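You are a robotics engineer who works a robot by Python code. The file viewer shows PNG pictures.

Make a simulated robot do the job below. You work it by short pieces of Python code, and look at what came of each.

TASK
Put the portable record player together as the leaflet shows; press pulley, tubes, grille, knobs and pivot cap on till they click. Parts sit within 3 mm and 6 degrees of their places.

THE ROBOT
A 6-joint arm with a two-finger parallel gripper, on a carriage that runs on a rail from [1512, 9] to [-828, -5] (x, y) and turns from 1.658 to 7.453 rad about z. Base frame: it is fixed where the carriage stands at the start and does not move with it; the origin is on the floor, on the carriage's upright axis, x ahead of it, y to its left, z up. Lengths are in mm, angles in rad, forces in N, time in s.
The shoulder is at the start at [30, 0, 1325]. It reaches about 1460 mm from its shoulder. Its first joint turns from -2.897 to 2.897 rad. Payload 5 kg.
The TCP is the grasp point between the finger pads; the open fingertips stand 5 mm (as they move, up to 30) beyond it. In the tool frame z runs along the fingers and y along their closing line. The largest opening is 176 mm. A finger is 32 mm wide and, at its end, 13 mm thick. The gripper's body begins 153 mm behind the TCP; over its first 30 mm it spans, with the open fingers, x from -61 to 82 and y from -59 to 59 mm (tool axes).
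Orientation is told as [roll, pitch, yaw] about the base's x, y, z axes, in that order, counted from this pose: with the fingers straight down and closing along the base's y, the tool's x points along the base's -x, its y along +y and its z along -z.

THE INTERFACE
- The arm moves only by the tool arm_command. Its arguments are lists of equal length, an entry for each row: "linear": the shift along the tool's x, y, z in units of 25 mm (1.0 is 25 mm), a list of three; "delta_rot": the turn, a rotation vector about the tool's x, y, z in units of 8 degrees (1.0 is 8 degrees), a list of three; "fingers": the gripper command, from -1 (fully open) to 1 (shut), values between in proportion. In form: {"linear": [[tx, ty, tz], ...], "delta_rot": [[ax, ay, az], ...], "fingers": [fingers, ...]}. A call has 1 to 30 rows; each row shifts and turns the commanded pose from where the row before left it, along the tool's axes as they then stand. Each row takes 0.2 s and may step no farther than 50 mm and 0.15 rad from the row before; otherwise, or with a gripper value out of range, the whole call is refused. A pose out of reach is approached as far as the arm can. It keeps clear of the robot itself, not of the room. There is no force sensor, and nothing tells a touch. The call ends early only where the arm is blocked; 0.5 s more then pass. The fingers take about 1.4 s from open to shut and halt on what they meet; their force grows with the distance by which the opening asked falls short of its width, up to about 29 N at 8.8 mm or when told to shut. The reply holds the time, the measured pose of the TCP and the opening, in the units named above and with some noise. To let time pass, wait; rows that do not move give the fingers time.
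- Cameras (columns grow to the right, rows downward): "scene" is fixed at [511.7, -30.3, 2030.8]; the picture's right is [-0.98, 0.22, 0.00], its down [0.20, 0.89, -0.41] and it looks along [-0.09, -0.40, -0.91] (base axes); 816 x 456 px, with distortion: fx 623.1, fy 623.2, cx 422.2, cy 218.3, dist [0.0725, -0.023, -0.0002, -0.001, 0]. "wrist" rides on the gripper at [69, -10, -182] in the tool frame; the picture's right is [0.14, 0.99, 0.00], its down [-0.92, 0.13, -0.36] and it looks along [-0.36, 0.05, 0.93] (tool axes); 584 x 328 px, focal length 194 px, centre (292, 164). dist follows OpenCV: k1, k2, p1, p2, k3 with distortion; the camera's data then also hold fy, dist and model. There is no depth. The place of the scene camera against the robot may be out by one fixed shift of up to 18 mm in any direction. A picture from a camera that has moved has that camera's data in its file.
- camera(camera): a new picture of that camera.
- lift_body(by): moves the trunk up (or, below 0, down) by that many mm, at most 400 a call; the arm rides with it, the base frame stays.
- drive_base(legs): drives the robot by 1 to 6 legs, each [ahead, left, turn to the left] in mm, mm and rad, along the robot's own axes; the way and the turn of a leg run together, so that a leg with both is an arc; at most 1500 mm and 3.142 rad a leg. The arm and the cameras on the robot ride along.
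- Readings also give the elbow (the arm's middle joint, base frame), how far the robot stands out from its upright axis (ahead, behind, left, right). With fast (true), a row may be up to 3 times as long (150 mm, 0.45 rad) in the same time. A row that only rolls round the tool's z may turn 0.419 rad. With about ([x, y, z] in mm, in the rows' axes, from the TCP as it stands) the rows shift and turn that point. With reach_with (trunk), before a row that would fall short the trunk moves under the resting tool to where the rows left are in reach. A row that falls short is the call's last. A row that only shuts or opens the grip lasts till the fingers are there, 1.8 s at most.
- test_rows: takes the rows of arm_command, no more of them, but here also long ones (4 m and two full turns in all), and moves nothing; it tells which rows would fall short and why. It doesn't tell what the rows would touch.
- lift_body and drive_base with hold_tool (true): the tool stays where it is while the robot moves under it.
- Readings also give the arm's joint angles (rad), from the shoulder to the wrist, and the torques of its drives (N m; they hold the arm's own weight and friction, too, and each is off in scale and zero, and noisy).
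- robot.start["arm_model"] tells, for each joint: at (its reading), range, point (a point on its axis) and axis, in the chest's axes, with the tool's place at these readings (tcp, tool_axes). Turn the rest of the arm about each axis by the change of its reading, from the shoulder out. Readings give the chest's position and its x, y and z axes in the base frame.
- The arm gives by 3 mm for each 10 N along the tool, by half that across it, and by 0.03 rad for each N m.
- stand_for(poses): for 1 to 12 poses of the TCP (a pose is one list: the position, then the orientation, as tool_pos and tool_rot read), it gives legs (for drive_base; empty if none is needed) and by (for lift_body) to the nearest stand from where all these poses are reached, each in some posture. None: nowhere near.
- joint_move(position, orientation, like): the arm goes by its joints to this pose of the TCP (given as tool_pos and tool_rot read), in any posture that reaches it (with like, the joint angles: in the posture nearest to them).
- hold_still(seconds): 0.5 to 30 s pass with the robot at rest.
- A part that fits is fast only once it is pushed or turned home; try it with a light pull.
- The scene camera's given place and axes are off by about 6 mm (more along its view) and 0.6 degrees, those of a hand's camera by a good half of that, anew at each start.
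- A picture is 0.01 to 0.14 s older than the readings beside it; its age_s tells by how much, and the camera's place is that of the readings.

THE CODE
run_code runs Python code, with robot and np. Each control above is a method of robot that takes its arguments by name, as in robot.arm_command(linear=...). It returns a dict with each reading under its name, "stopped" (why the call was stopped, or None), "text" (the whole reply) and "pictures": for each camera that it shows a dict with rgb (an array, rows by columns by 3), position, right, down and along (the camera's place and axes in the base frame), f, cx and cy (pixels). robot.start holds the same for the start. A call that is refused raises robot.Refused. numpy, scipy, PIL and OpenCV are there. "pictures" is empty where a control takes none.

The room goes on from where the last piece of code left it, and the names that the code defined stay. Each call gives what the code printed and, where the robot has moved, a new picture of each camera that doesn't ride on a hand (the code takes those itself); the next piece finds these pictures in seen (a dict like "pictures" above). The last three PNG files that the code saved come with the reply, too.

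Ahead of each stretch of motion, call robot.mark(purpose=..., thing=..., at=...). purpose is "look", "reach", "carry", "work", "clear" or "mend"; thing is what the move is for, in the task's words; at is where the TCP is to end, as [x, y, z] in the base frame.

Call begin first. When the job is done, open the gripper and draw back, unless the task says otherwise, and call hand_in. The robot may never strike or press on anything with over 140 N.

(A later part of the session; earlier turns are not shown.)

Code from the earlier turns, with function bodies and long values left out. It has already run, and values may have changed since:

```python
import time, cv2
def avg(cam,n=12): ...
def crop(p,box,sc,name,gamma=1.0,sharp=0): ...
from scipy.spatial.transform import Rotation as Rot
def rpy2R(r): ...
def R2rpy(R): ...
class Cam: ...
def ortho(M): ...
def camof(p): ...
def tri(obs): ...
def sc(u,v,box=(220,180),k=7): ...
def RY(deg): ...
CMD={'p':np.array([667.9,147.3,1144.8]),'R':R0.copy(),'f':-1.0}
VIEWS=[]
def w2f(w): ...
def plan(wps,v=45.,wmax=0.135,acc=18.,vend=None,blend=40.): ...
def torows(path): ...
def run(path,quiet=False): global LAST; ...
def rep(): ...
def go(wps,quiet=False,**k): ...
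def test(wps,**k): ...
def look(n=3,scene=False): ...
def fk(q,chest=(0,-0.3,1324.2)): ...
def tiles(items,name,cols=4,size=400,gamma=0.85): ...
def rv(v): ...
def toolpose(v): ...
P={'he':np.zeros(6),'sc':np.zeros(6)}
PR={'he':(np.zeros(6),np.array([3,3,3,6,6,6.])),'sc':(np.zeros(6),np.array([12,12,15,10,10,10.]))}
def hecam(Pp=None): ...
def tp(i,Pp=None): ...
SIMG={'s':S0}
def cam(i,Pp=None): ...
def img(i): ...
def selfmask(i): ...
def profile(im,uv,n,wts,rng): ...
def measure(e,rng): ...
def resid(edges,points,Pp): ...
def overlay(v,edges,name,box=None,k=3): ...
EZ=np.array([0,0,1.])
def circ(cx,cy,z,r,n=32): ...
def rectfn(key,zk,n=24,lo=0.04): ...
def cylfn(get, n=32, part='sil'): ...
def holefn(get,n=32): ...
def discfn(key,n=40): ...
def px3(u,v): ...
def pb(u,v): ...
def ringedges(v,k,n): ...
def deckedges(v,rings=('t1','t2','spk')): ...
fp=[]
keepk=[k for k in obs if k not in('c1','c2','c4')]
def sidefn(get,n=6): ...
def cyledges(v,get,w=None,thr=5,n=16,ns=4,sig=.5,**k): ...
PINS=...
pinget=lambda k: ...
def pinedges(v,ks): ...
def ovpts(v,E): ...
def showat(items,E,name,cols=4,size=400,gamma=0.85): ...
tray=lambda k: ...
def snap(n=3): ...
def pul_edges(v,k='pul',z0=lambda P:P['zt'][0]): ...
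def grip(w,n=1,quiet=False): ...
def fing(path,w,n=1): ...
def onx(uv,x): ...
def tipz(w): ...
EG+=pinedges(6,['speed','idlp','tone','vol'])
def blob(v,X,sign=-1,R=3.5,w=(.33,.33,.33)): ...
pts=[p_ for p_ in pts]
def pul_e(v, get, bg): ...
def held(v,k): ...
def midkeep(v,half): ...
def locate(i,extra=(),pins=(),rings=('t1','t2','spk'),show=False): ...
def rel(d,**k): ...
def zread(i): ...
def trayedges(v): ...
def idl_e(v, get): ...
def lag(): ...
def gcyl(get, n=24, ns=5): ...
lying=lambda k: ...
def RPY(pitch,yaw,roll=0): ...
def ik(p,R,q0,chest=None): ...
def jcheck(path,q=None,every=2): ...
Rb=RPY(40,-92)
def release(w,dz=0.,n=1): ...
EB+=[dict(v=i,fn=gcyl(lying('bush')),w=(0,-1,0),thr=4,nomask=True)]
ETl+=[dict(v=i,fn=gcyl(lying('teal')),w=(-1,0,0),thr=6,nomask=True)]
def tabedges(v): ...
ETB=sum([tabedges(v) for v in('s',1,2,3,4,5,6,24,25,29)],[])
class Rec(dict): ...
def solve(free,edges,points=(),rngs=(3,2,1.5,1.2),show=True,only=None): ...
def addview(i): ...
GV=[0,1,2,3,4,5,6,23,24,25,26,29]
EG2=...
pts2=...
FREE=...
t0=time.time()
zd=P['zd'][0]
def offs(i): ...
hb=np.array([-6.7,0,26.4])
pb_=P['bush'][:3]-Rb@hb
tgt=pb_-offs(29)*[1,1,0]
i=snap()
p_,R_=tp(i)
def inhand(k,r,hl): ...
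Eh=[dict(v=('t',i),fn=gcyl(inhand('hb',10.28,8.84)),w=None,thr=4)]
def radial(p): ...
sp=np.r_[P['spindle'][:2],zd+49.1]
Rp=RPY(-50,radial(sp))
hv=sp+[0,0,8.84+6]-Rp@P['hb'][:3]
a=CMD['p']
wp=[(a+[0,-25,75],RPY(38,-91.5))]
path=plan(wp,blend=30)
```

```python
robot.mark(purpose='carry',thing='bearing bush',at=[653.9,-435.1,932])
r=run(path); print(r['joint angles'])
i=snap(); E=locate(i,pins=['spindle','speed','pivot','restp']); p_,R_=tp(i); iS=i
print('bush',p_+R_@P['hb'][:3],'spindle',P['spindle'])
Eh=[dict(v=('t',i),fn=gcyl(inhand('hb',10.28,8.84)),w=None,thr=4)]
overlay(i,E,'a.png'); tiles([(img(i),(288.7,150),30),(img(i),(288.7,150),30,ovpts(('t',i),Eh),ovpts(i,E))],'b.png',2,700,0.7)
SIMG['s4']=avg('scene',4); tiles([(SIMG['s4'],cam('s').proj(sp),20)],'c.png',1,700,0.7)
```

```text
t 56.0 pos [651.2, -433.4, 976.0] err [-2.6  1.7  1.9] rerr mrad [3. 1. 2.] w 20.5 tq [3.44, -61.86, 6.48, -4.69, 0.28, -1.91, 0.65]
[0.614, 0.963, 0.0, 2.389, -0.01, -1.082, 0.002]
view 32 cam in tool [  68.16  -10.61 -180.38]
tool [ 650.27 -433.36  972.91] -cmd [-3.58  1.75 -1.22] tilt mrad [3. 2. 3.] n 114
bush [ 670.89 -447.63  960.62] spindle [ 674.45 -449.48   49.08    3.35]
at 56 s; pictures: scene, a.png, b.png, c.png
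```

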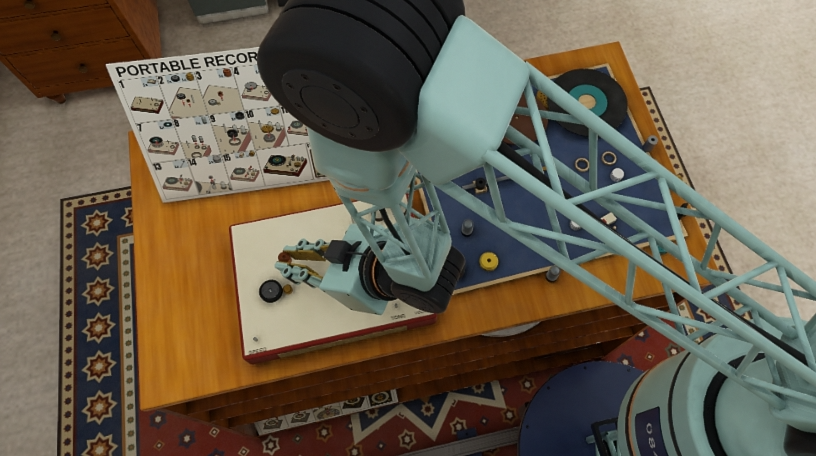

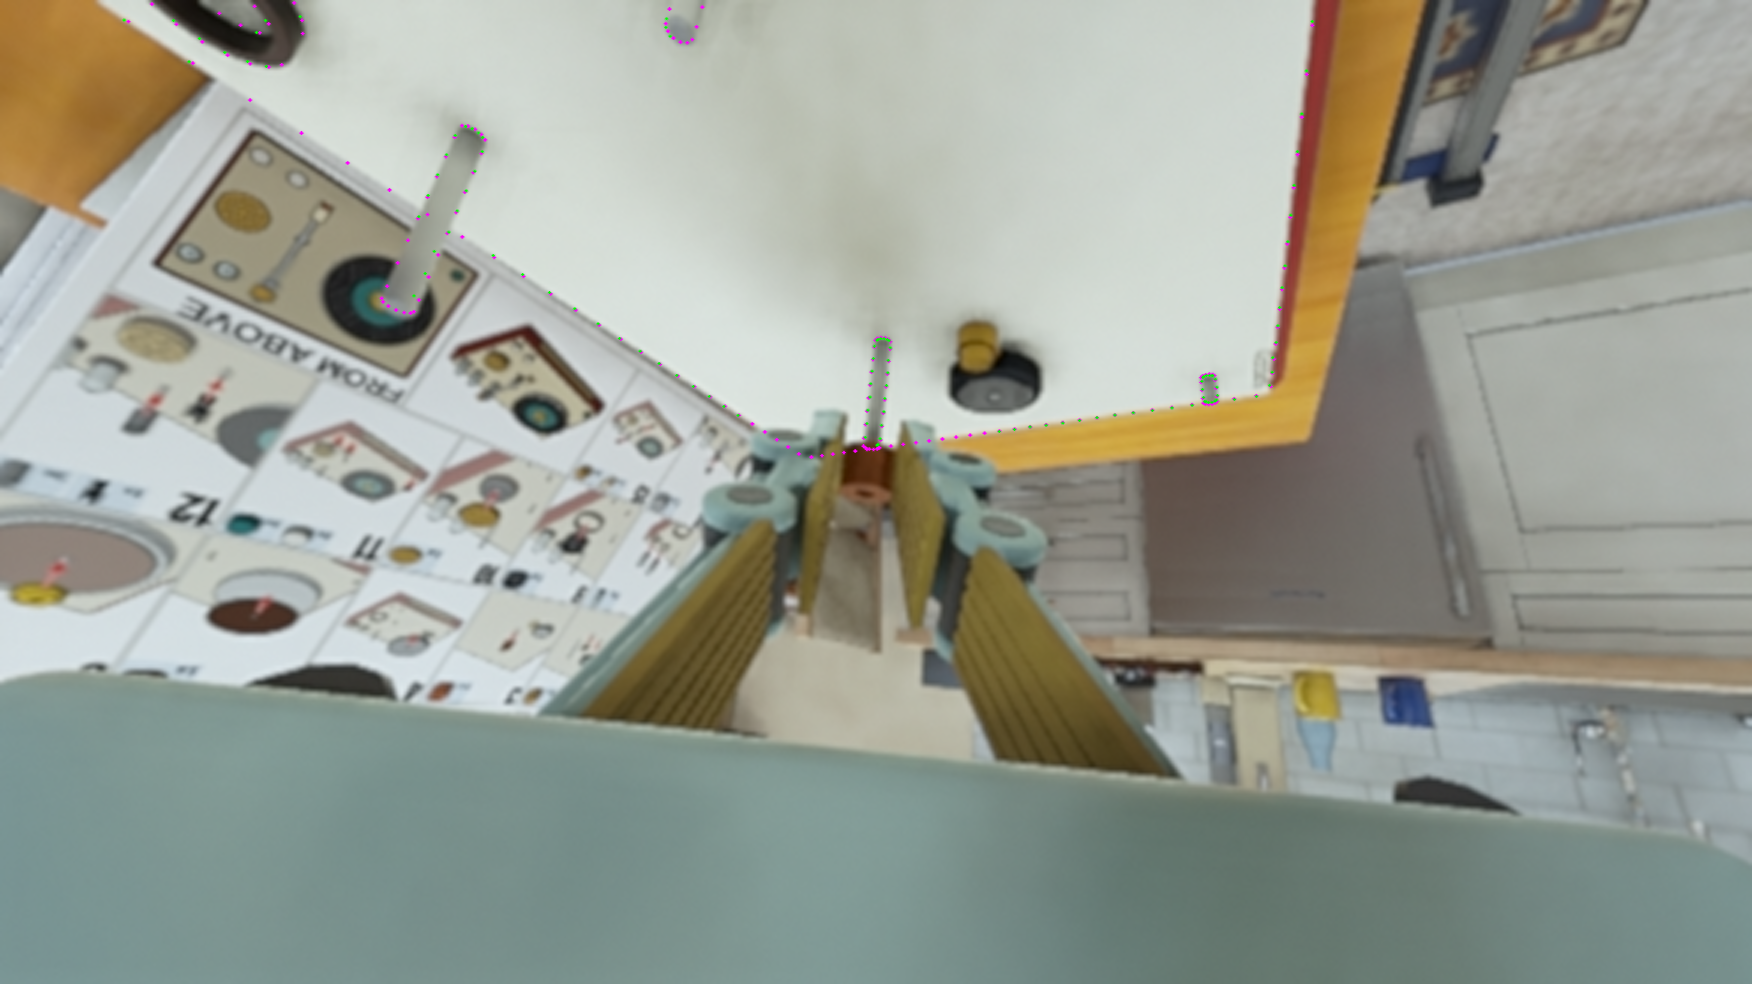

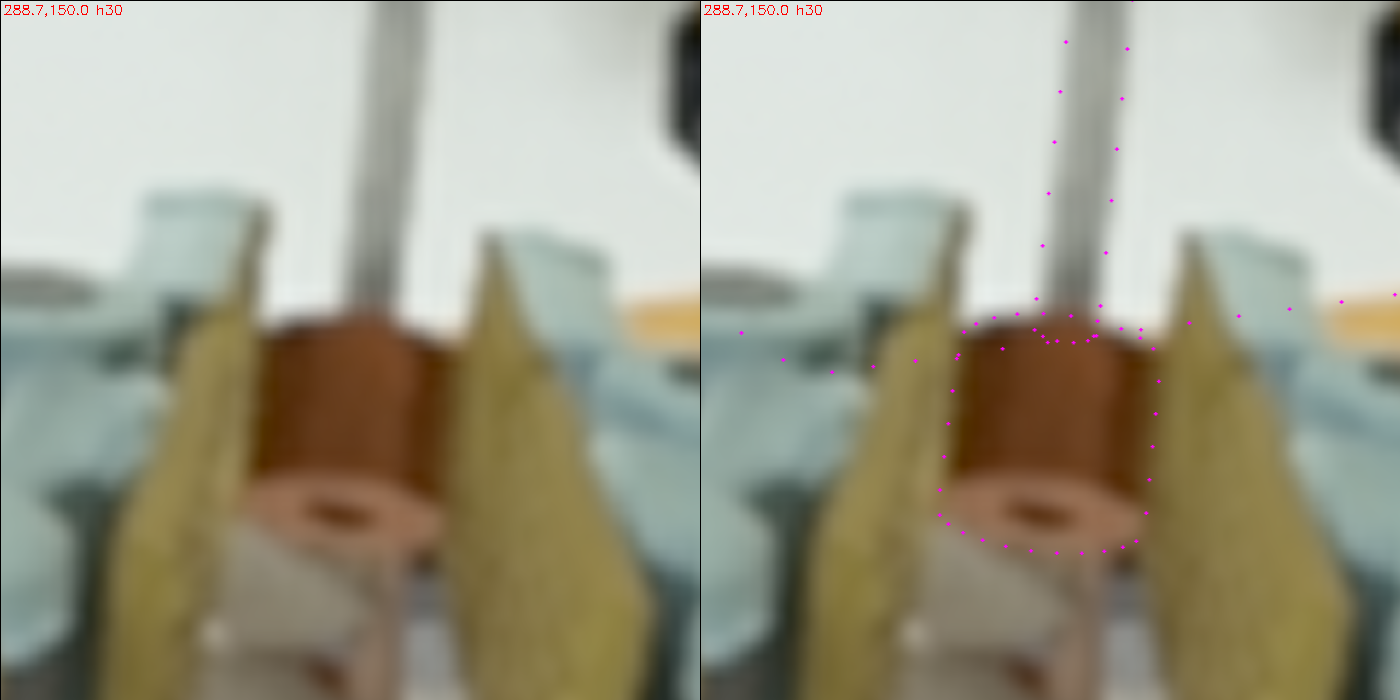

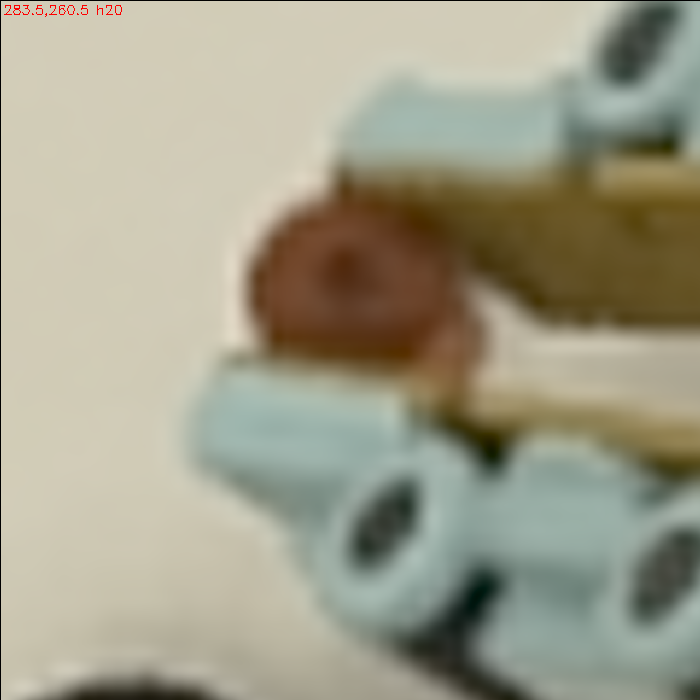

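```python
E32=deckedges(32)+pinedges(32,['spindle','speed','pivot','restp'])
for e in E32[:1]: e['keep']=lambda uv,X:X[:,1]>-560   # back edge lies against the white leaflet
EG2+=E32+sum([trayedges(v)+tabedges(v) for v in(30,31)],[])
GV+=[30,31,32]
FREE=['he','sc']+['v%d'%i for i in GV]+['deck','zd','t1','t2','spk','mat','lab','plat','trin','ztr','table','ztab','bush','teal']+list(PINS)+['x_'+k for k in keepk]+['padw','tips']
solve(FREE,EG2+EB+ETl+[dict(v=30,fn=gcyl(lying('bush')),w=(0,-1,0),thr=4,nomask=True)],pts2+fp,rngs=(2,1.2),only=['he','sc','v29','v30','v31','v32','zd','ztr','ztab','bush','spindle','pivot','restp','speed','tips','deck'])
p_,R_=tp(31); print('bush in tool at grasp',R_.T@(P['bush'][:3]-p_))
def bushw(P):
    p,R=tp(32,P); return p+R@P['hb'][:3], R@np.array([np.cos(P['hb'][3]/57.3),0,np.sin(P['hb'][3]/57.3)]),10.28,8.84
def topc(P,c):
    C,ax,r,hl=bushw(P); X,T,O=circ(*(C-ax*hl),r,32); return X,T,O,(O@tp(32)[1][:,2]>0.3)
Es=[dict(v='s4',fn=topc,w=(0,-.5,-.5),thr=10,sig=.3)]
Eh=[dict(v=('t',32),fn=gcyl(inhand('hb',10.28,8.84)),w=None,thr=6)]
PR['hb']=(np.r_[R_.T@(P['bush'][:3]-p_),39.8],np.array([3,3,3,.5]))
uvh=blob('s4',bushw(P)[0]+[0,0,8.84],R=2.2); uvw=blob(32,(288,164),R=3,w=(1,0,0)); print(uvh,uvw)
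top=lambda P:bushw(P)[0]-bushw(P)[1]*8.84
solve(['hb'],Es+Eh,[('s4',top,uvh,.3),(32,top,uvw,.3)],rngs=(2,1.5,1))
print(bushw(P),P['spindle'],offs(32))
tiles([(img('s4'),uvh,12,ovpts('s4',Es),cam('s').proj(top(P))),(img(32),(288.7,157),18,ovpts(('t',32),Eh),cam(32).proj(top(P)))],'b.png',2,600,0.7)
```

```text
n 3435 med|r| 0.22
  he [ 0.26  1.19 -6.53 -7.55  1.37  1.6 ] +- [0.26 0.22 0.53 0.55 0.68 0.78]
  sc [-3.93 10.74 -2.53 10.02 -3.89  4.45] +- [1.23 1.19 1.05 1.   0.87 0.81]
  v29 [-0.06 -0.53  0.77 -0.06 -0.57 -0.31] +- [0.41 0.39 0.33 1.28 0.97 0.77]
  v30 [ 0.34 -0.16  0.11  0.15  0.82  0.34] +- [0.41 0.39 0.34 1.35 1.02 0.8 ]
  v31 [-0.19 -0.39 -0.3   0.09  0.17  0.83] +- [0.47 0.39 0.37 1.36 1.15 0.82]
  v32 [-0.76  0.33 -1.41 -0.05  0.9   0.12] +- [0.47 0.42 0.35 1.27 1.06 0.94]
  deck [ 599.22 -434.43    4.13  173.79  128.47] +- [0.3  0.31 0.81 0.15 0.12]
  zd [900.22] +- [0.56]
  ztr [848.95] +- [0.58]
  ztab [835.95] +- [0.64]
  bush [  25.55 -346.57  848.62   87.96   10.26    8.86] +- [0.41 0.39 0.62 0.85 0.09 0.1 ]
  spindle [ 674.68 -449.2    49.1     3.3 ] +- [0.37 0.36 0.48 0.08]
  pivot [ 537.66 -513.16   59.45    3.46] +- [0.3  0.35 0.58 0.07]
  restp [ 537.3  -419.84   18.57    2.85] +- [0.31 0.32 0.41 0.1 ]
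  speed [ 749.01 -328.76   10.9     2.65] +- [0.39 0.37 0.35 0.08]
  tips [ 4.41 20.84 25.61 29.68] +- [0.45 1.1  1.47 1.06]
bush in tool at grasp [-6.34  0.01 25.21]
[283.33 256.07] [287.72 164.16]
n 43 med|r| 0.21
  hb [-6.3  -0.15 25.01 39.85] +- [0.13 0.14 0.29 0.49]
(array([ 670.76, -447.4 ,  962.72]), array([-0.,  0., -1.]), 10.28, 8.84) [ 674.68 -449.2    49.1     3.3 ] [-2.07  1.02 -0.1 ]
at 56 s; pictures: b.png
```

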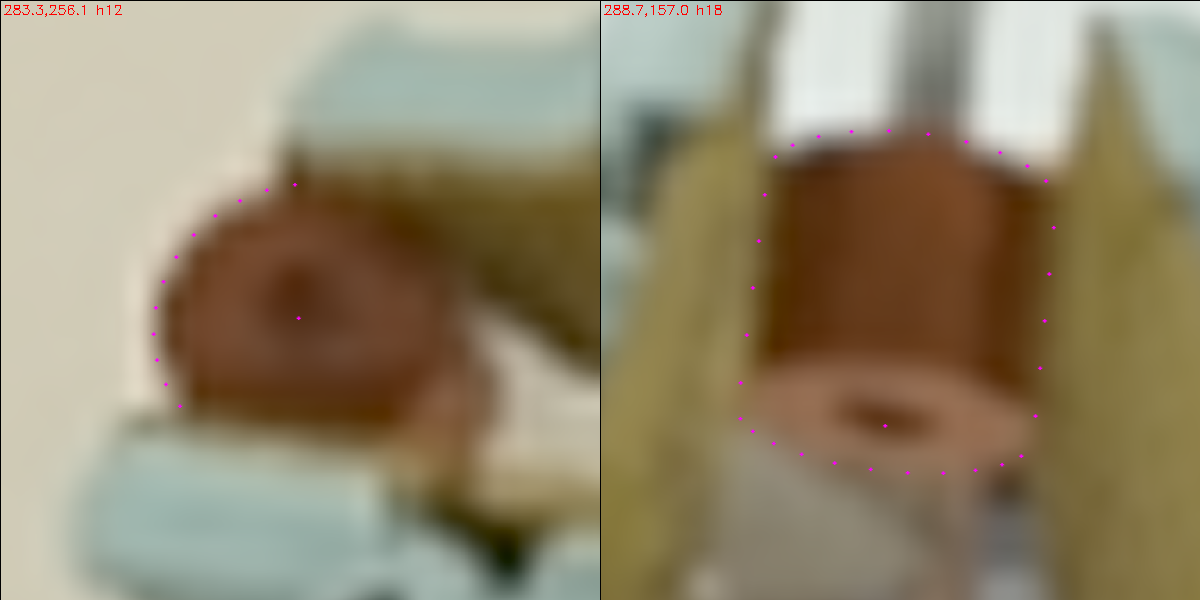

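```python
P['zt']=P['ztr'].copy(); zt=P['zt'][0]; zd=P['zd'][0]
def locate(i,extra=(),pins=(),rings=('t1','t2','spk'),show=False,noback=False,deck=True):
    E=(deckedges(i,rings) if deck else [])+pinedges(i,pins)+list(extra)
    if noback: E[0]['keep']=lambda uv,X:X[:,1]>-560
    solve(['v%d'%i],E,rngs=(2.5,1.5,1.2),show=show)
    p,R=tp(i); print('tool',p,'-cmd',p-VIEWS[i]['cmd']['p'],'tilt mrad',np.round(Rot.from_matrix(R@VIEWS[i]['cmd']['R'].T).as_rotvec()*1000,1),'n',sum(len(e['m'][0]) for e in E if e['m'] is not None)); return E
rel([3.9,-1.8,-2.3],v=3,acc=3,vend=2)
i=snap(); E=locate(i,pins=['spindle','speed','pivot','restp'],noback=True); p_,R_=tp(i); print('bush',p_+R_@P['hb'][:3],'spindle',P['spindle'])
tiles([(img(i),(288.7,150),20,ovpts(i,E))],'b.png',1,600,0.7)
```

```text
t 56.9 pos [657.9, -436.2, 973.1] err [0.2 0.7 1.3] rerr mrad [6. 3. 4.] w 20.5 tq [2.75, -62.26, 6.72, -5.63, 0.62, -1.99, 0.65]
view 33 cam in tool [  69.42   -9.25 -182.89]
tool [ 656.82 -436.44  972.08] -cmd [-0.93  0.47  0.25] tilt mrad [4.8 3.1 3.1] n 96
bush [ 675.77 -449.73  960.71] spindle [ 674.68 -449.2    49.1     3.3 ]
at 57 s; pictures: scene, b.png
```

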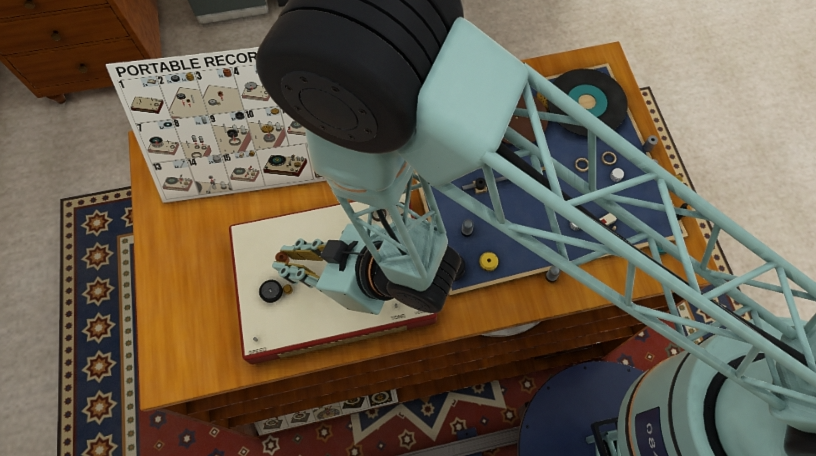

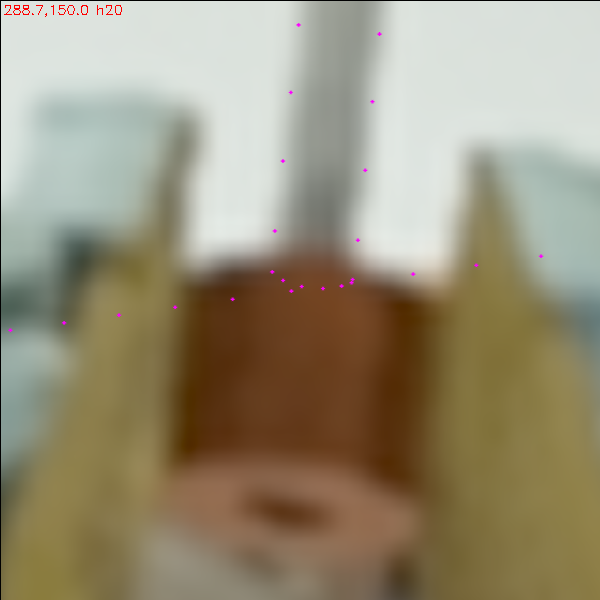

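```python
go([(CMD['p']+[-1.0,0.5,-1.2],),(CMD['p']+[-1.0,0.5,-7],)],v=2.5,acc=3,vend=2.5,blend=0.5)
i=snap(); E=locate(i,pins=['spindle','speed','pivot','restp'],noback=True); p_,R_=tp(i); print('bush',p_+R_@P['hb'][:3],'spindle',P['spindle'])
tiles([(img(i-1),(288.7,150),20),(img(i),(288.7,150),20)],'b.png',2,500,0.7)
```

```text
t 58.0 pos [656.4, -436.0, 966.4] err [-0.3  0.4  1.6] rerr mrad [5. 4. 2.] w 20.5 tq [1.16, -61.53, 6.02, -5.32, -0.01, -2.05, 0.5]
view 34 cam in tool [  69.06   -9.48 -181.07]
tool [ 656.42 -435.61  965.25] -cmd [-0.33  0.8   0.42] tilt mrad [3.5 3.6 1. ] n 101
bush [ 675.34 -448.95  953.88] spindle [ 674.68 -449.2    49.1     3.3 ]
at 58 s; pictures: scene, b.png
```

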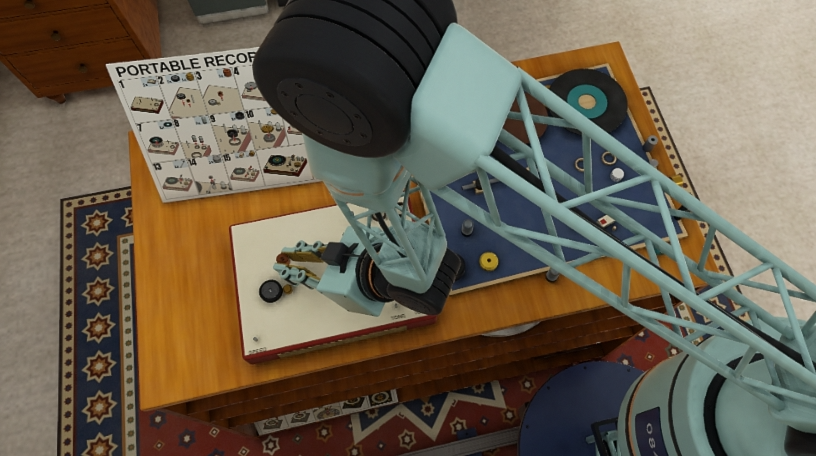

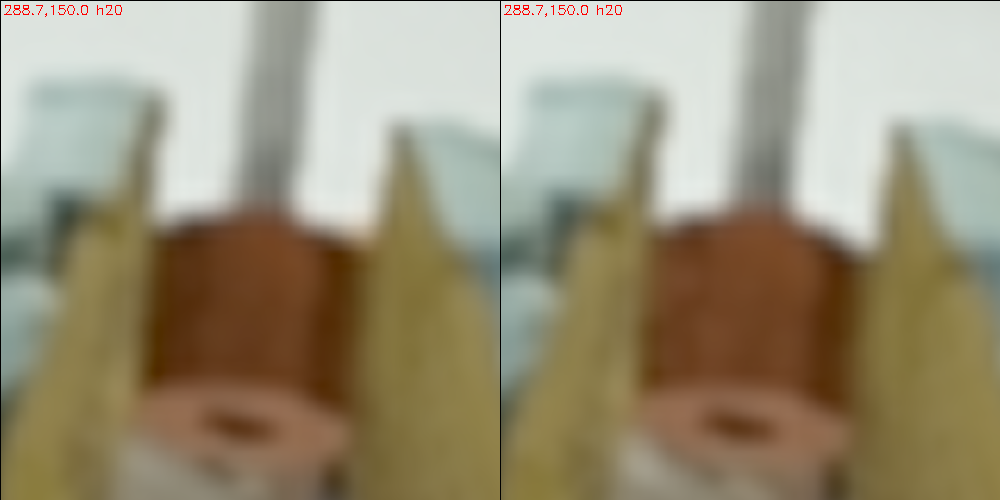

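```python
go([(np.r_[CMD['p'][:2]+[-0.3,0],933.9],)],v=9,acc=5,vend=3)
robot.mark(purpose='clear',thing='bearing bush',at=[656,-436,934])
grip(25.5)
i=snap(); E=locate(i,pins=['spindle','speed','pivot'],noback=True)
Eb=[dict(v=i,fn=gcyl(lambda P:(np.r_[P['spindle'][:2],zd+8.84],EZ,10.28,8.84)))]
tiles([(img(i),(288.7,145),30),(img(i),(288.7,145),30,ovpts(i,Eb))],'b.png',2,600,0.7)
im=img(i); tiles([(im,(90,70),65)],'a.png',1,1100,0.9)
```

```text
t 59.5 pos [656.1, -435.9, 934.1] err [-0.3  0.5  0.2] rerr mrad [5. 4. 2.] w 20.5 tq [3.41, -63.51, 5.28, -4.31, 0.48, -2.01, 0.6]
t 60.0 pos [655.7, -436.4, 934.5] err [-0.7  0.   0.6] rerr mrad [-3.  5.  4.] w 25.9 tq [2.68, -63.04, 7.13, -3.83, 0.46, -1.94, 0.53]
view 35 cam in tool [  67.95   -8.83 -182.52]
tool [ 656.15 -435.72  934.37] -cmd [-0.3   0.69  0.47] tilt mrad [-3.7  5.7  2.8] n 100
at 60 s; pictures: scene, b.png, a.png
```

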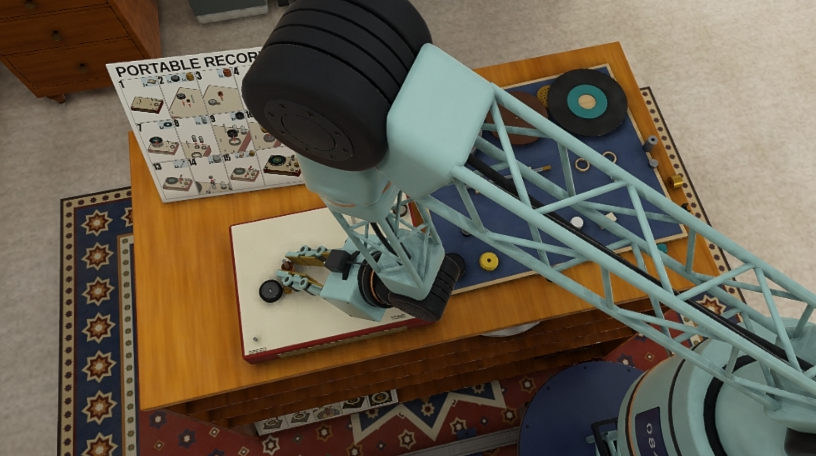

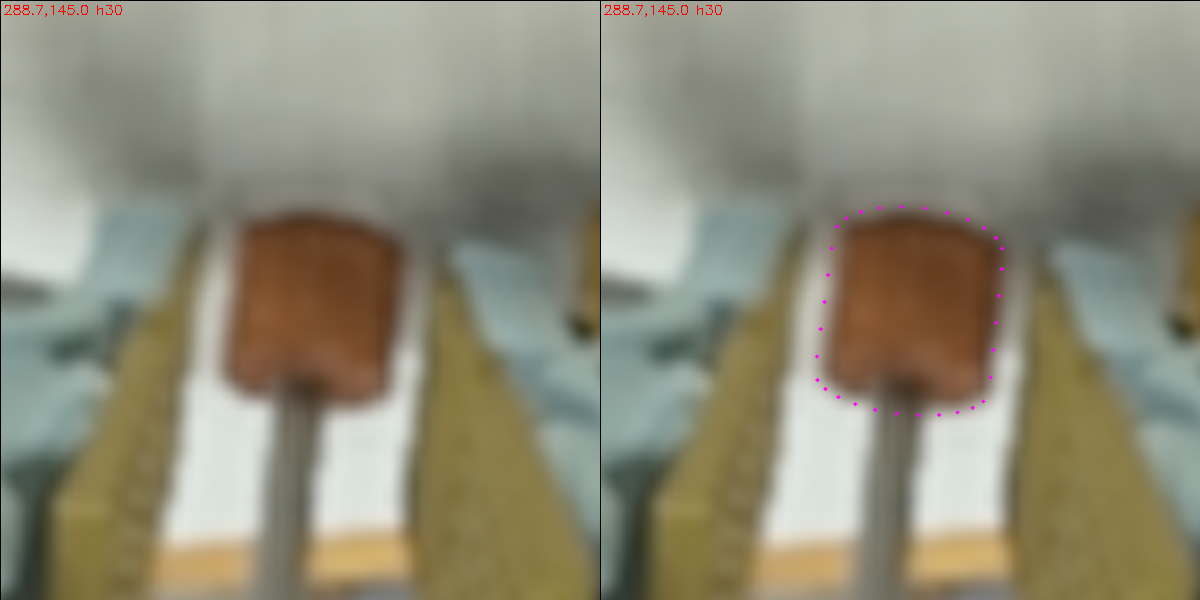

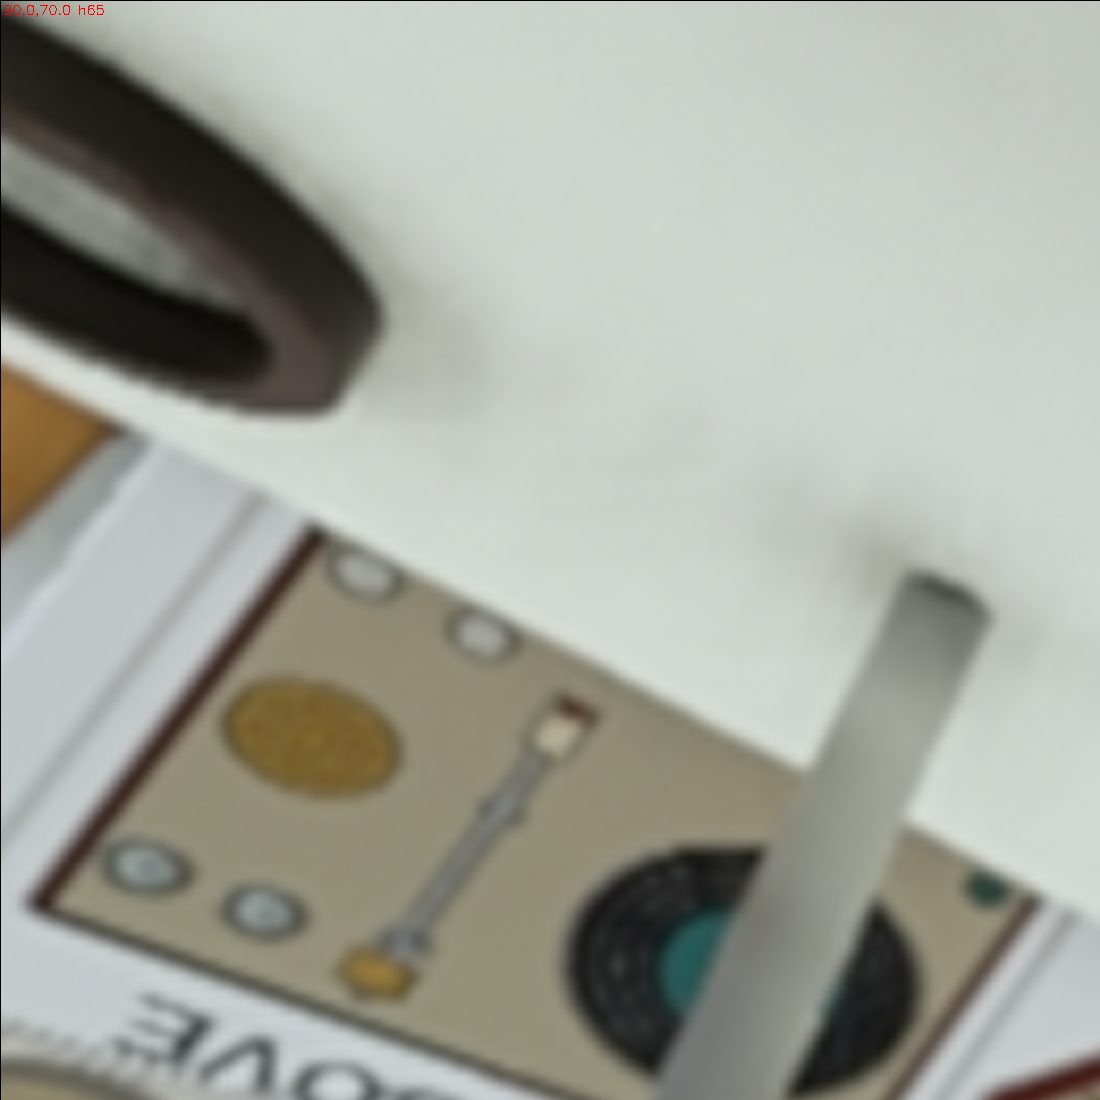

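```python
def tipz(w): return float(30-(130-np.sqrt(130**2-((w-20)/2)**2)))
P['platb']=np.array([P['plat'][2]-16]); E=[]
for v in (1,3,4,24,25):
    E.append(dict(v=v,fn=cylfn(lambda P:(P['plat'][0],P['plat'][1],0,P['platb'][0],P['plat'][3]),60,'near'),w=None,thr=4))
solve(['platb'],E,rngs=(3,2,1.5)); print(P['plat'],P['mat'],P['lab'],zt,zd)
overlay(24,E,'a.png',(380,150,560,280),8)
pc=P['plat'][:2]; a=CMD['p']
wp=[(a+[-8,6,60],RPY(-48,radial(a)),30)]
for s in (0.25,0.5,0.72):
    p=np.r_[a[:2]*(1-s)+pc*s,1020-30*s]; wp.append((p,RPY(-48*max(0,1-s/0.72),radial(p)),30+150*s))
hv=np.r_[pc,P['plat'][2]+18+tipz(172)]
wp+=[(np.r_[pc+[10,8],960],RY(-48),172),(hv,RY(-45),172)]
path=plan(wp,blend=30); jcheck(path,every=1); print(robot.test_rows(**torows(path[:30]))['text'])
```

```text
n 79 med|r| 0.22
  platb [861.93] +- [0.12]
[ 311.31 -697.42  880.16   78.15] [ 149.89 -704.34  865.32   68.56] [ -12.3  -711.43  863.91   44.02] 848.9531149491153 900.2199027223597
0 [ 655. -435.  947.] [ 0.61  1.01  2.37 -0.   -1.1   0.  ] step 0.02  
1 [ 650. -433.  976.] [ 0.61  0.95  2.39 -0.   -1.05 -0.  ] step 0.06  
2 [ 630. -447.  998.] [ 0.64  0.87  2.39 -0.01 -0.89  0.  ] step 0.16  
3 [ 599. -475. 1006.] [ 0.7   0.81  2.35 -0.01 -0.67  0.01] step 0.21  
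4 [ 568. -503. 1011.] [ 0.75  0.77  2.3  -0.   -0.46  0.  ] step 0.21  
5 [ 535. -528. 1009.] [ 0.81  0.75  2.24 -0.02 -0.27  0.02] step 0.19  
6 [ 501. -554. 1007.] [ 0.87  0.75  2.17 -0.05 -0.09  0.04] step 0.19  
7 [ 468. -579. 1004.] [ 0.93  0.76  2.09  0.03  0.09 -0.04] step 0.18  
8 [ 434. -604. 1001.] [ 0.98  0.78  2.    0.02  0.27 -0.02] step 0.18  
9 [ 401. -629.  994.] [ 1.04  0.81  1.92 -0.    0.41 -0.03] step 0.14  
10 [ 369. -653.  981.] [ 1.09  0.83  1.91 -0.    0.4  -0.15] step 0.12  
11 [ 338. -677.  967.] [ 1.15  0.86  1.89 -0.    0.4  -0.27] step 0.12  
12 [ 318. -692.  939.] [ 1.18  0.9   1.87 -0.    0.37 -0.36] step 0.09  
13 [ 313. -696.  914.] [ 1.19  0.94  1.86 -0.    0.34 -0.39] step 0.04  
14 [ 311. -697.  904.] [ 1.19  0.95  1.86 -0.    0.33 -0.4 ] step 0.01  
every row is in reach
at 60 s; pictures: scene, a.png
```

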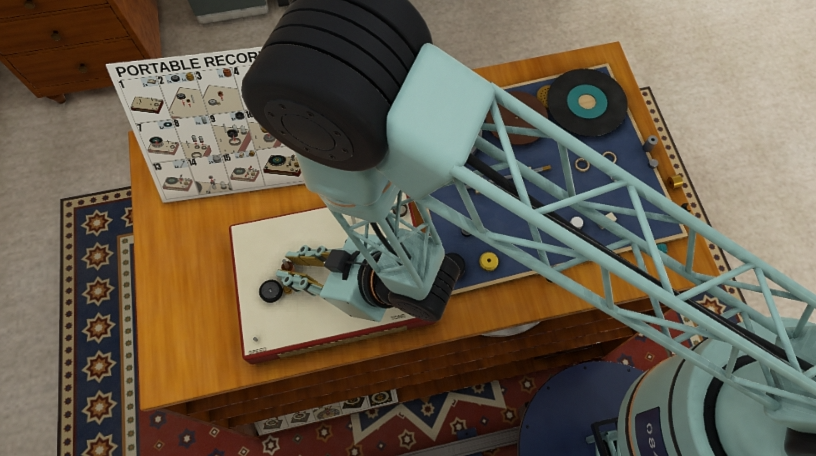

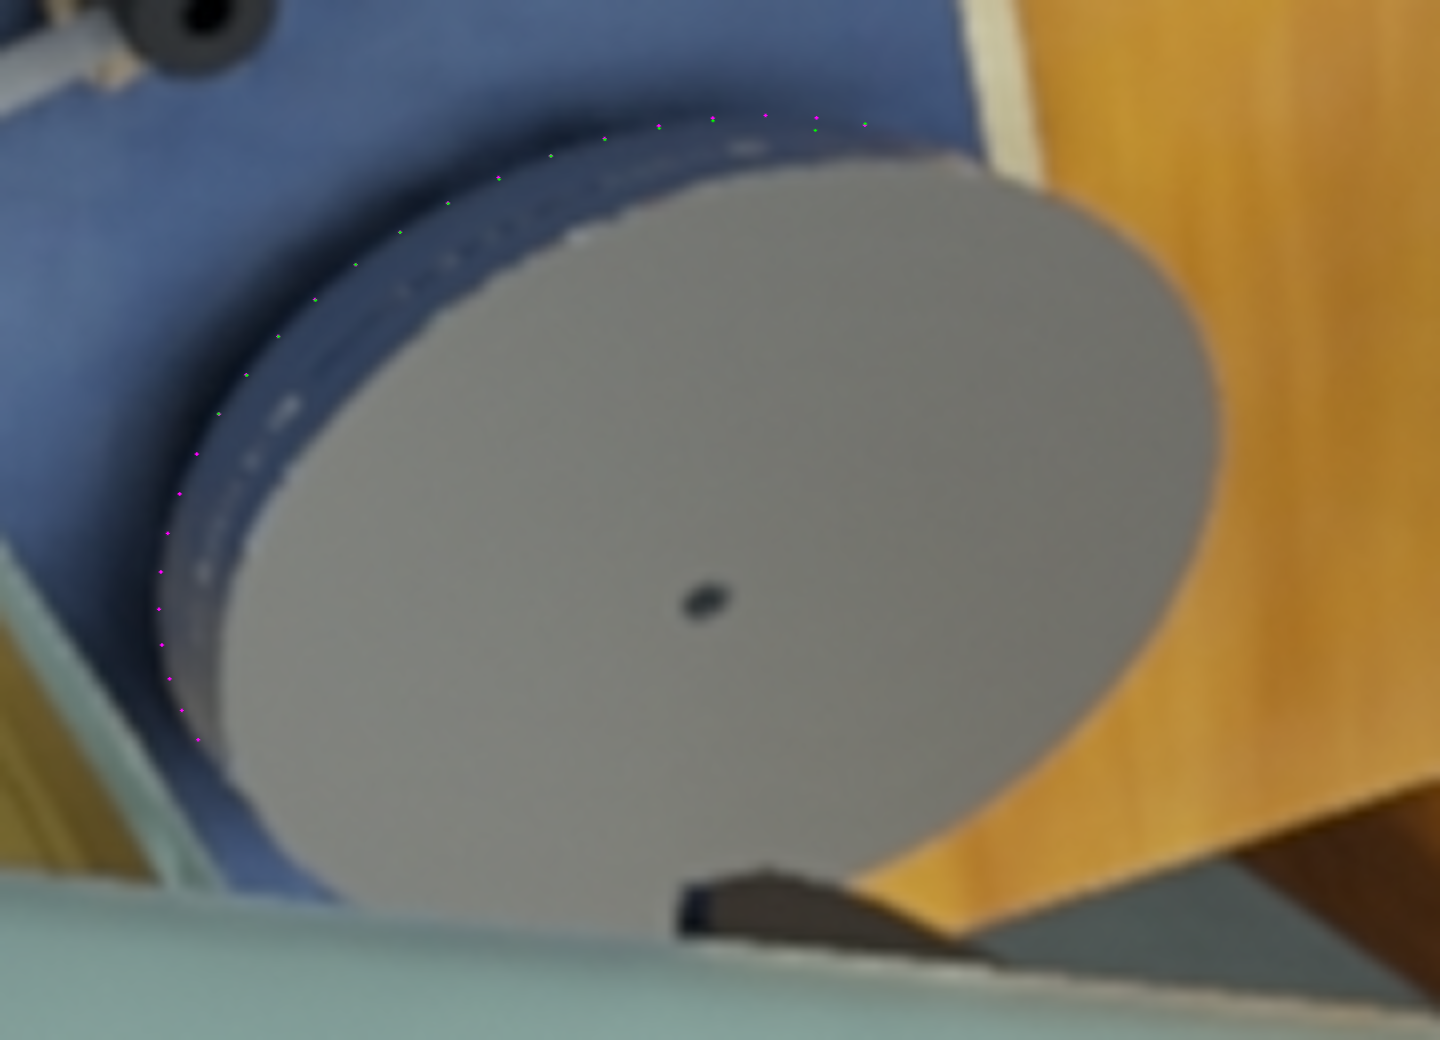

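```python
robot.mark(purpose='reach',thing='platter',at=[311.3,-697.4,876])
r=run(path); print(r['joint angles'])
i=snap(); E=locate(i,extra=trayedges(i)+tabedges(i)+[dict(v=i,fn=discfn('mat'),w=(1,0,-1),thr=6,sig=.6)]); iH=i
P['w']=P['plat'][:4].copy(); PR['w']=(P['w'].copy(),np.array([5,5,.3,.3])); Ep=[dict(v=i,fn=discfn('w',60),w=None,thr=8)]; solve(['w'],Ep,rngs=(2,1.2))
overlay(i,E+Ep,'a.png')
```

```text
t 63.9 pos [308.7, -696.4, 904.1] err [-2.6  1.   0.5] rerr mrad [-1. -4. -1.] w 171.5 tq [2.92, -70.84, 6.9, -13.22, 0.43, 0.16, 0.69]
[1.19, 0.949, 0.0, 1.859, 0.012, 0.333, -0.415]
view 36 cam in tool [  66.69   -9.08 -183.32]
tool [ 310.85 -697.48  904.21] -cmd [-0.45 -0.06  0.58] tilt mrad [-3.2 -1.9 -0.7] n 177
n 57 med|r| 0.3
  w [ 311.64 -697.92  880.22   78.3 ] +- [0.14 0.13 0.28 0.13]
at 64 s; pictures: scene, a.png
```

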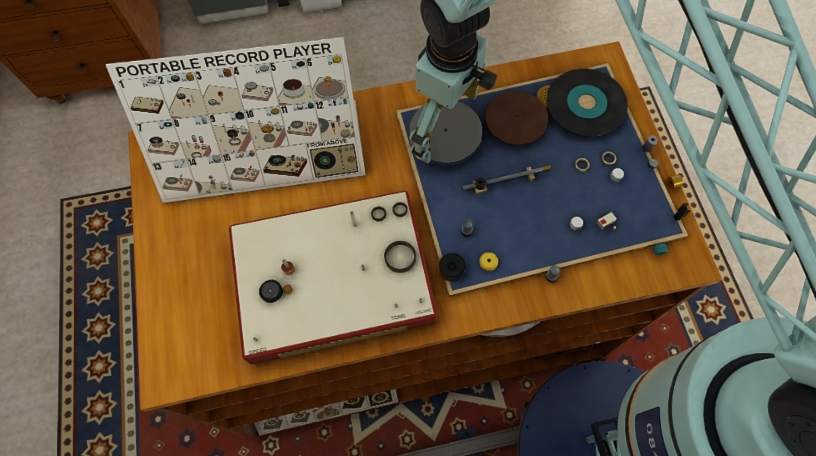

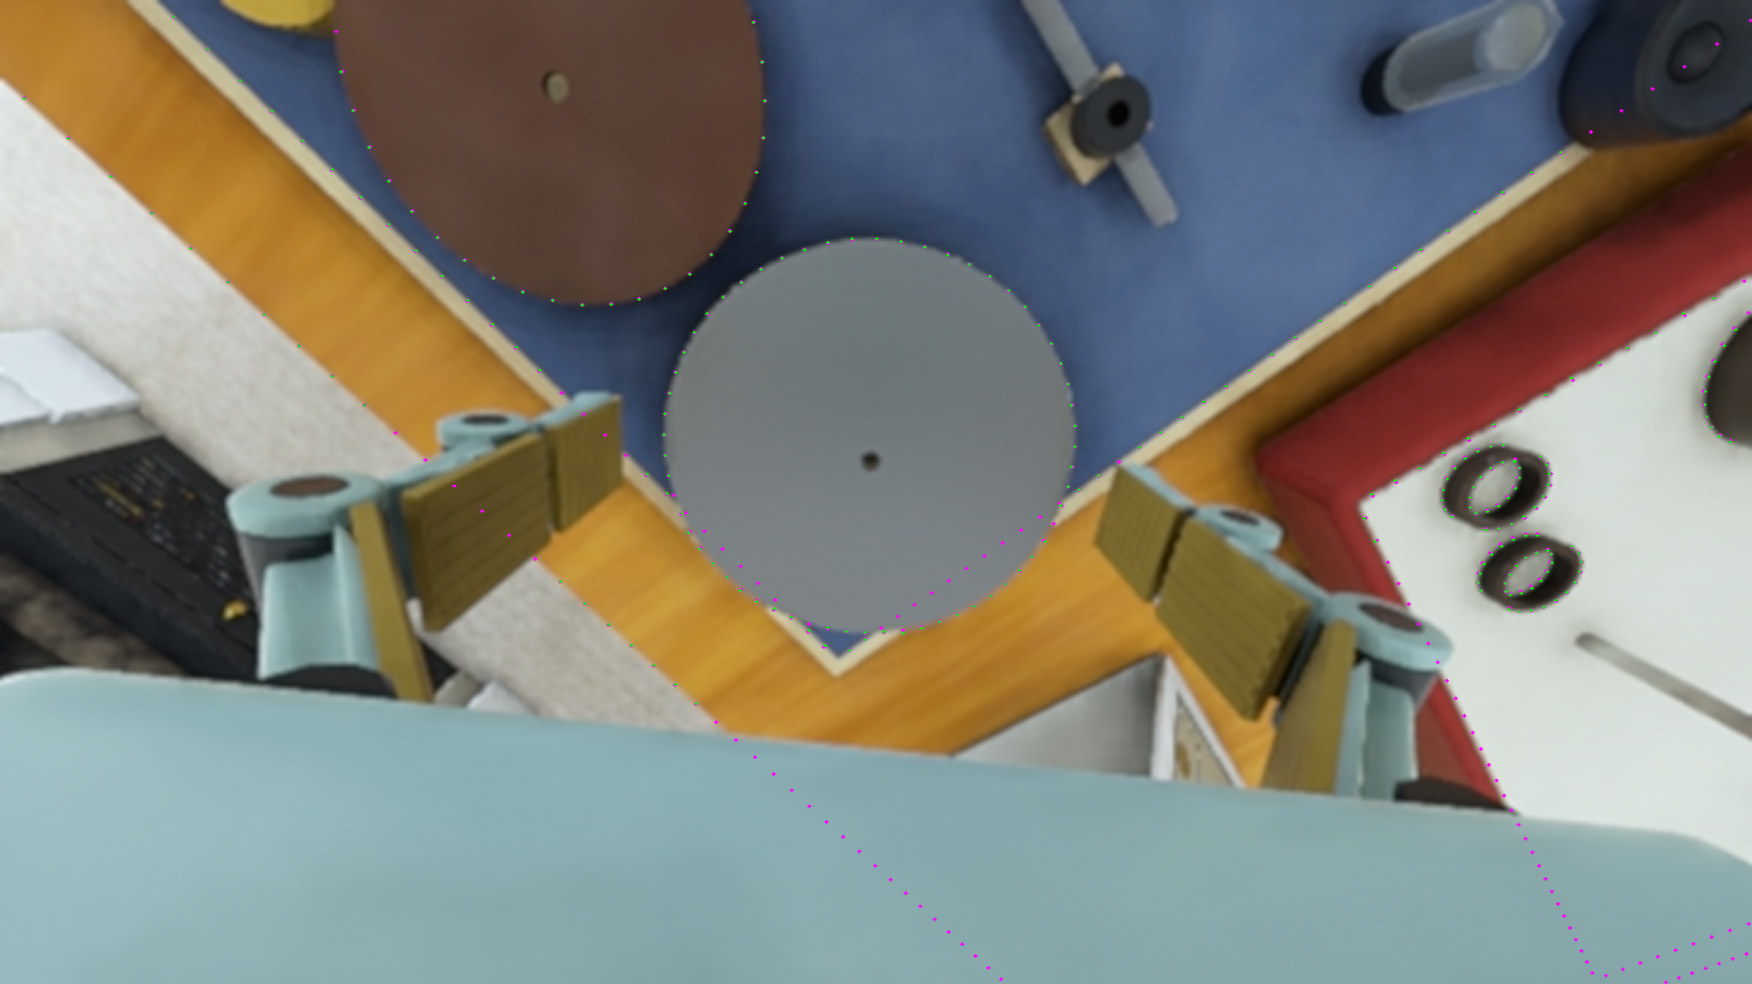

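```python
run(fing(plan([(np.r_[CMD['p'][:2]+[0.7,-0.4],874.8],)],v=12,acc=8,vend=4),120))
i=snap(); E=locate(i,extra=trayedges(i)+tabedges(i)+[dict(v=i,fn=discfn('mat'),w=(1,0,-1),thr=6,sig=.6)]); iG=i
P['w']=P['plat'][:4].copy(); Ep=[dict(v=i,fn=discfn('w',60),w=None,thr=8)]; solve(['w'],Ep,rngs=(2,1.2))
p_,R_=tp(i); print('top centre in tool',R_.T@(P['w'][:3]-p_))
overlay(i,E+Ep,'a.png')
```

```text
t 65.7 pos [311.3, -697.0, 874.8] err [-0.7  0.8  0. ] rerr mrad [ 2. -4. -1.] w 155.6 tq [3.41, -70.1, 5.69, -13.43, 0.13, 0.09, 0.94]
view 37 cam in tool [  66.84   -9.63 -183.51]
tool [ 311.85 -697.84  875.5 ] -cmd [-0.16 -0.01  0.7 ] tilt mrad [ 0.1 -2.1 -0.2] n 149
n 50 med|r| 0.4
  w [ 311.57 -697.95  880.21   78.26] +- [0.14 0.13 0.28 0.14]
top centre in tool [ 0.11 -0.27 -4.71]
at 66 s; pictures: scene, a.png
```

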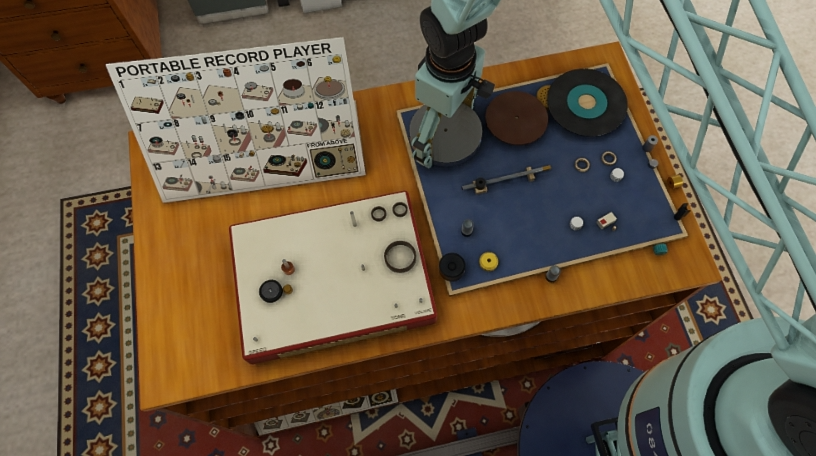

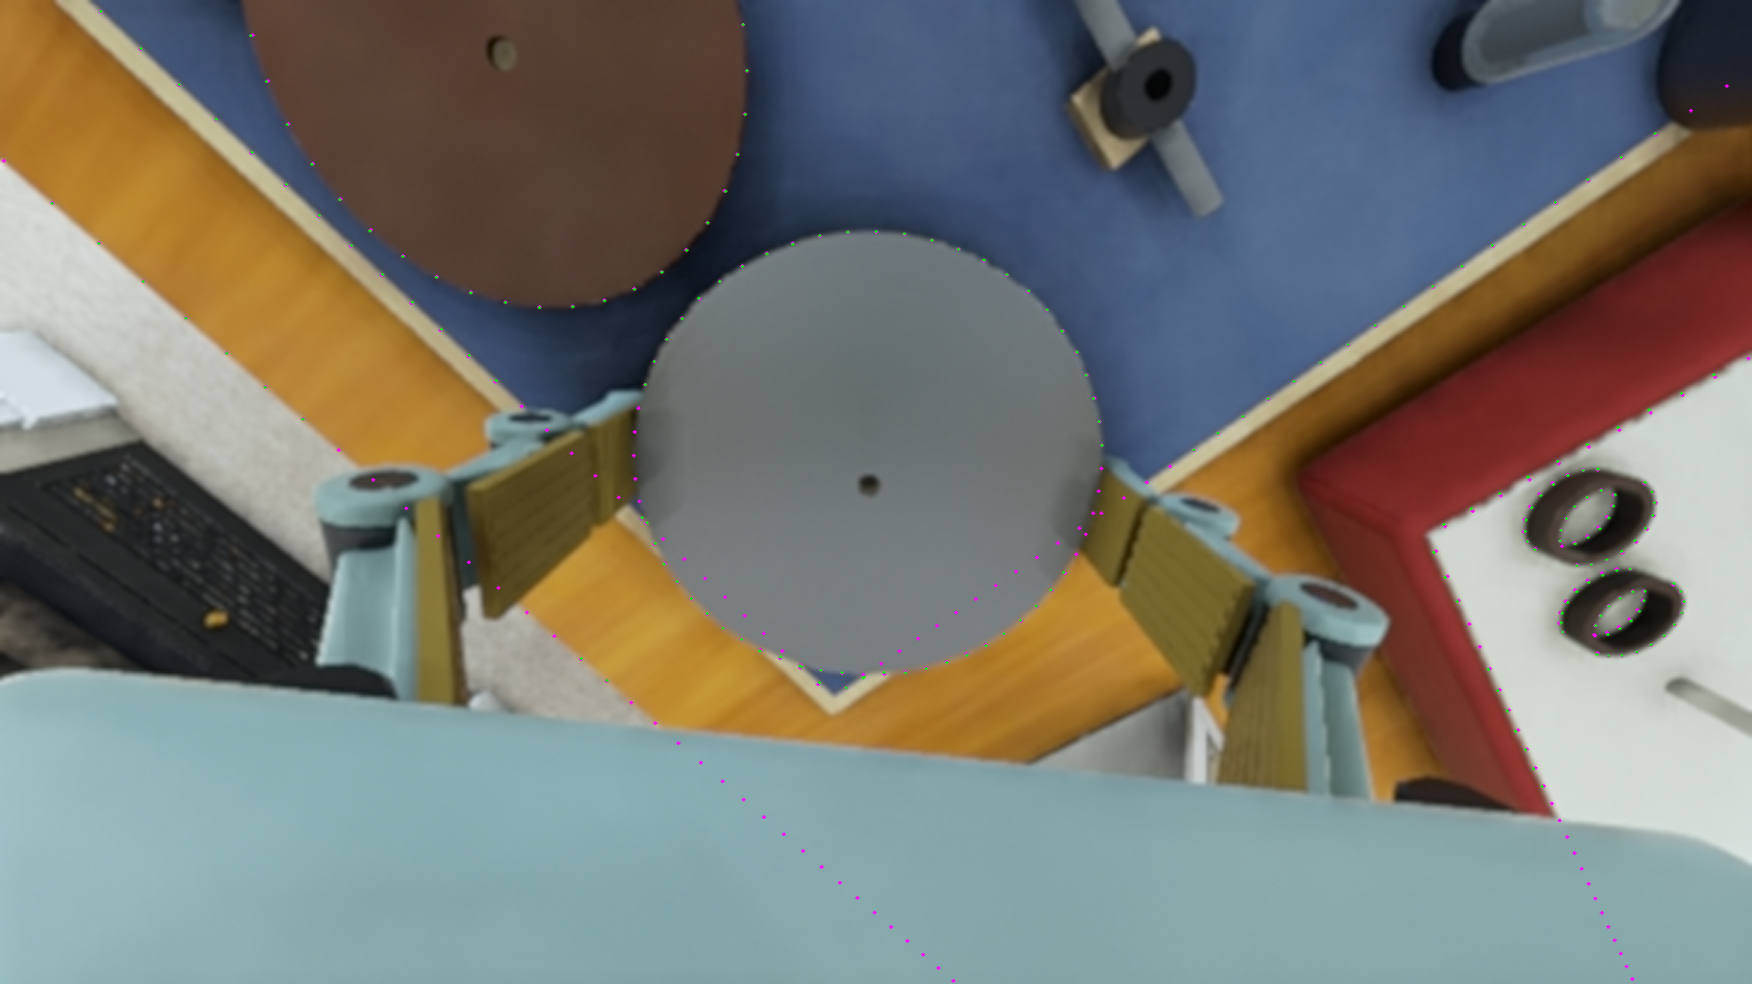

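```python
P['h']=R_.T@(P['w'][:3]-p_); Rt=RY(-40); tgt=np.r_[P['spindle'][:2],zd+49.1+4+18.2]-Rt@P['h']; print(tgt)
robot.mark(purpose='carry',thing='platter',at=[674.7,-449.2,931.5])
a=CMD['p']
go([(np.r_[a[:2]+[0,4],960],),([365,-640,1000],),(np.r_[tgt[:2]+[-15,-10],1000],Rt),(tgt+[0,0,12],),(tgt,)],v=40,acc=12,vend=4)
i=snap()
def outdisc(i,k,r,z=None):
    def keepf(uv,X):
        c=cam(i); C=held(i,k)(P); d=X-c.pos; Y=c.pos+d*((C[2]-c.pos[2])/d[:,2:]); return np.linalg.norm(Y[:,:2]-C[:2],axis=1)>r+6
    return keepf
def locate2(i,keepf,pins=(),extra=(),rings=('t1','t2','spk')):
    E=deckedges(i,rings)+pinedges(i,pins)+list(extra)
    for e in E:
        k0=e.get('keep'); e['keep']=keepf if k0 is None else (lambda uv,X,k0=k0:keepf(uv,X)&k0(uv,X))
    solve(['v%d'%i],E,rngs=(2.5,1.5,1.2),show=False)
    p,R=tp(i); print('tool',p,'-cmd',p-VIEWS[i]['cmd']['p'],'tilt mrad',np.round(Rot.from_matrix(R@VIEWS[i]['cmd']['R'].T).as_rotvec()*1000,1),'n',sum(len(e['m'][0]) for e in E if e['m'] is not None)); return E
E=locate2(i,outdisc(i,'h',78),pins=['pivot','restp','speed','tone'])
def tooldisc(k,r,n=60):
    def fn(P,c):
        X,T,O=circ(0,0,0,r,n); t=P[k]; Rm=rv([0,t[3]/1000,0]) if len(t)>3 else np.eye(3); return X@Rm.T+t[:3],T@Rm.T,O@Rm.T,np.ones(n,bool)
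    return fn
P['h4']=np.r_[P['h'],0.]; PR['h4']=(P['h4'].copy(),np.array([3,3,3,50.]))
Ep=[dict(v=('t',i),fn=tooldisc('h4',78.26),w=None,thr=8,keep=lambda uv,X:np.abs(X[:,0])>28)]; solve(['h4'],Ep,rngs=(2.5,1.5,1.2))
p_,R_=tp(i); print('platter top',p_+R_@P['h4'][:3],P['spindle'])
overlay(i,E,'a.png'); tiles([(img(i),hecam().proj(P['h4'][:3]),10,hecam().proj(P['h4'][:3]))],'b.png',1,500)
```

```text
[ 674.93 -449.06  966.81]
t 69.7 pos [676.4, -448.5, 967.5] err [1.5 0.6 0.7] rerr mrad [-3. -0. -2.] w 155.6 tq [3.25, -74.26, 6.7, -17.41, 0.37, 0.14, 0.73]
view 38 cam in tool [  68.06   -9.62 -182.22]
tool [ 677.01 -449.04  967.2 ] -cmd [2.08 0.02 0.39] tilt mrad [-2.8 -1.  -0.3] n 150
n 48 med|r| 0.15
  h4 [-0.04 -0.3  -3.45 -3.73] +- [0.16 0.12 0.4  8.63]
platter top [ 676.84 -449.28  970.65] [ 674.68 -449.2    49.1     3.3 ]
at 70 s; pictures: scene, a.png, b.png
```

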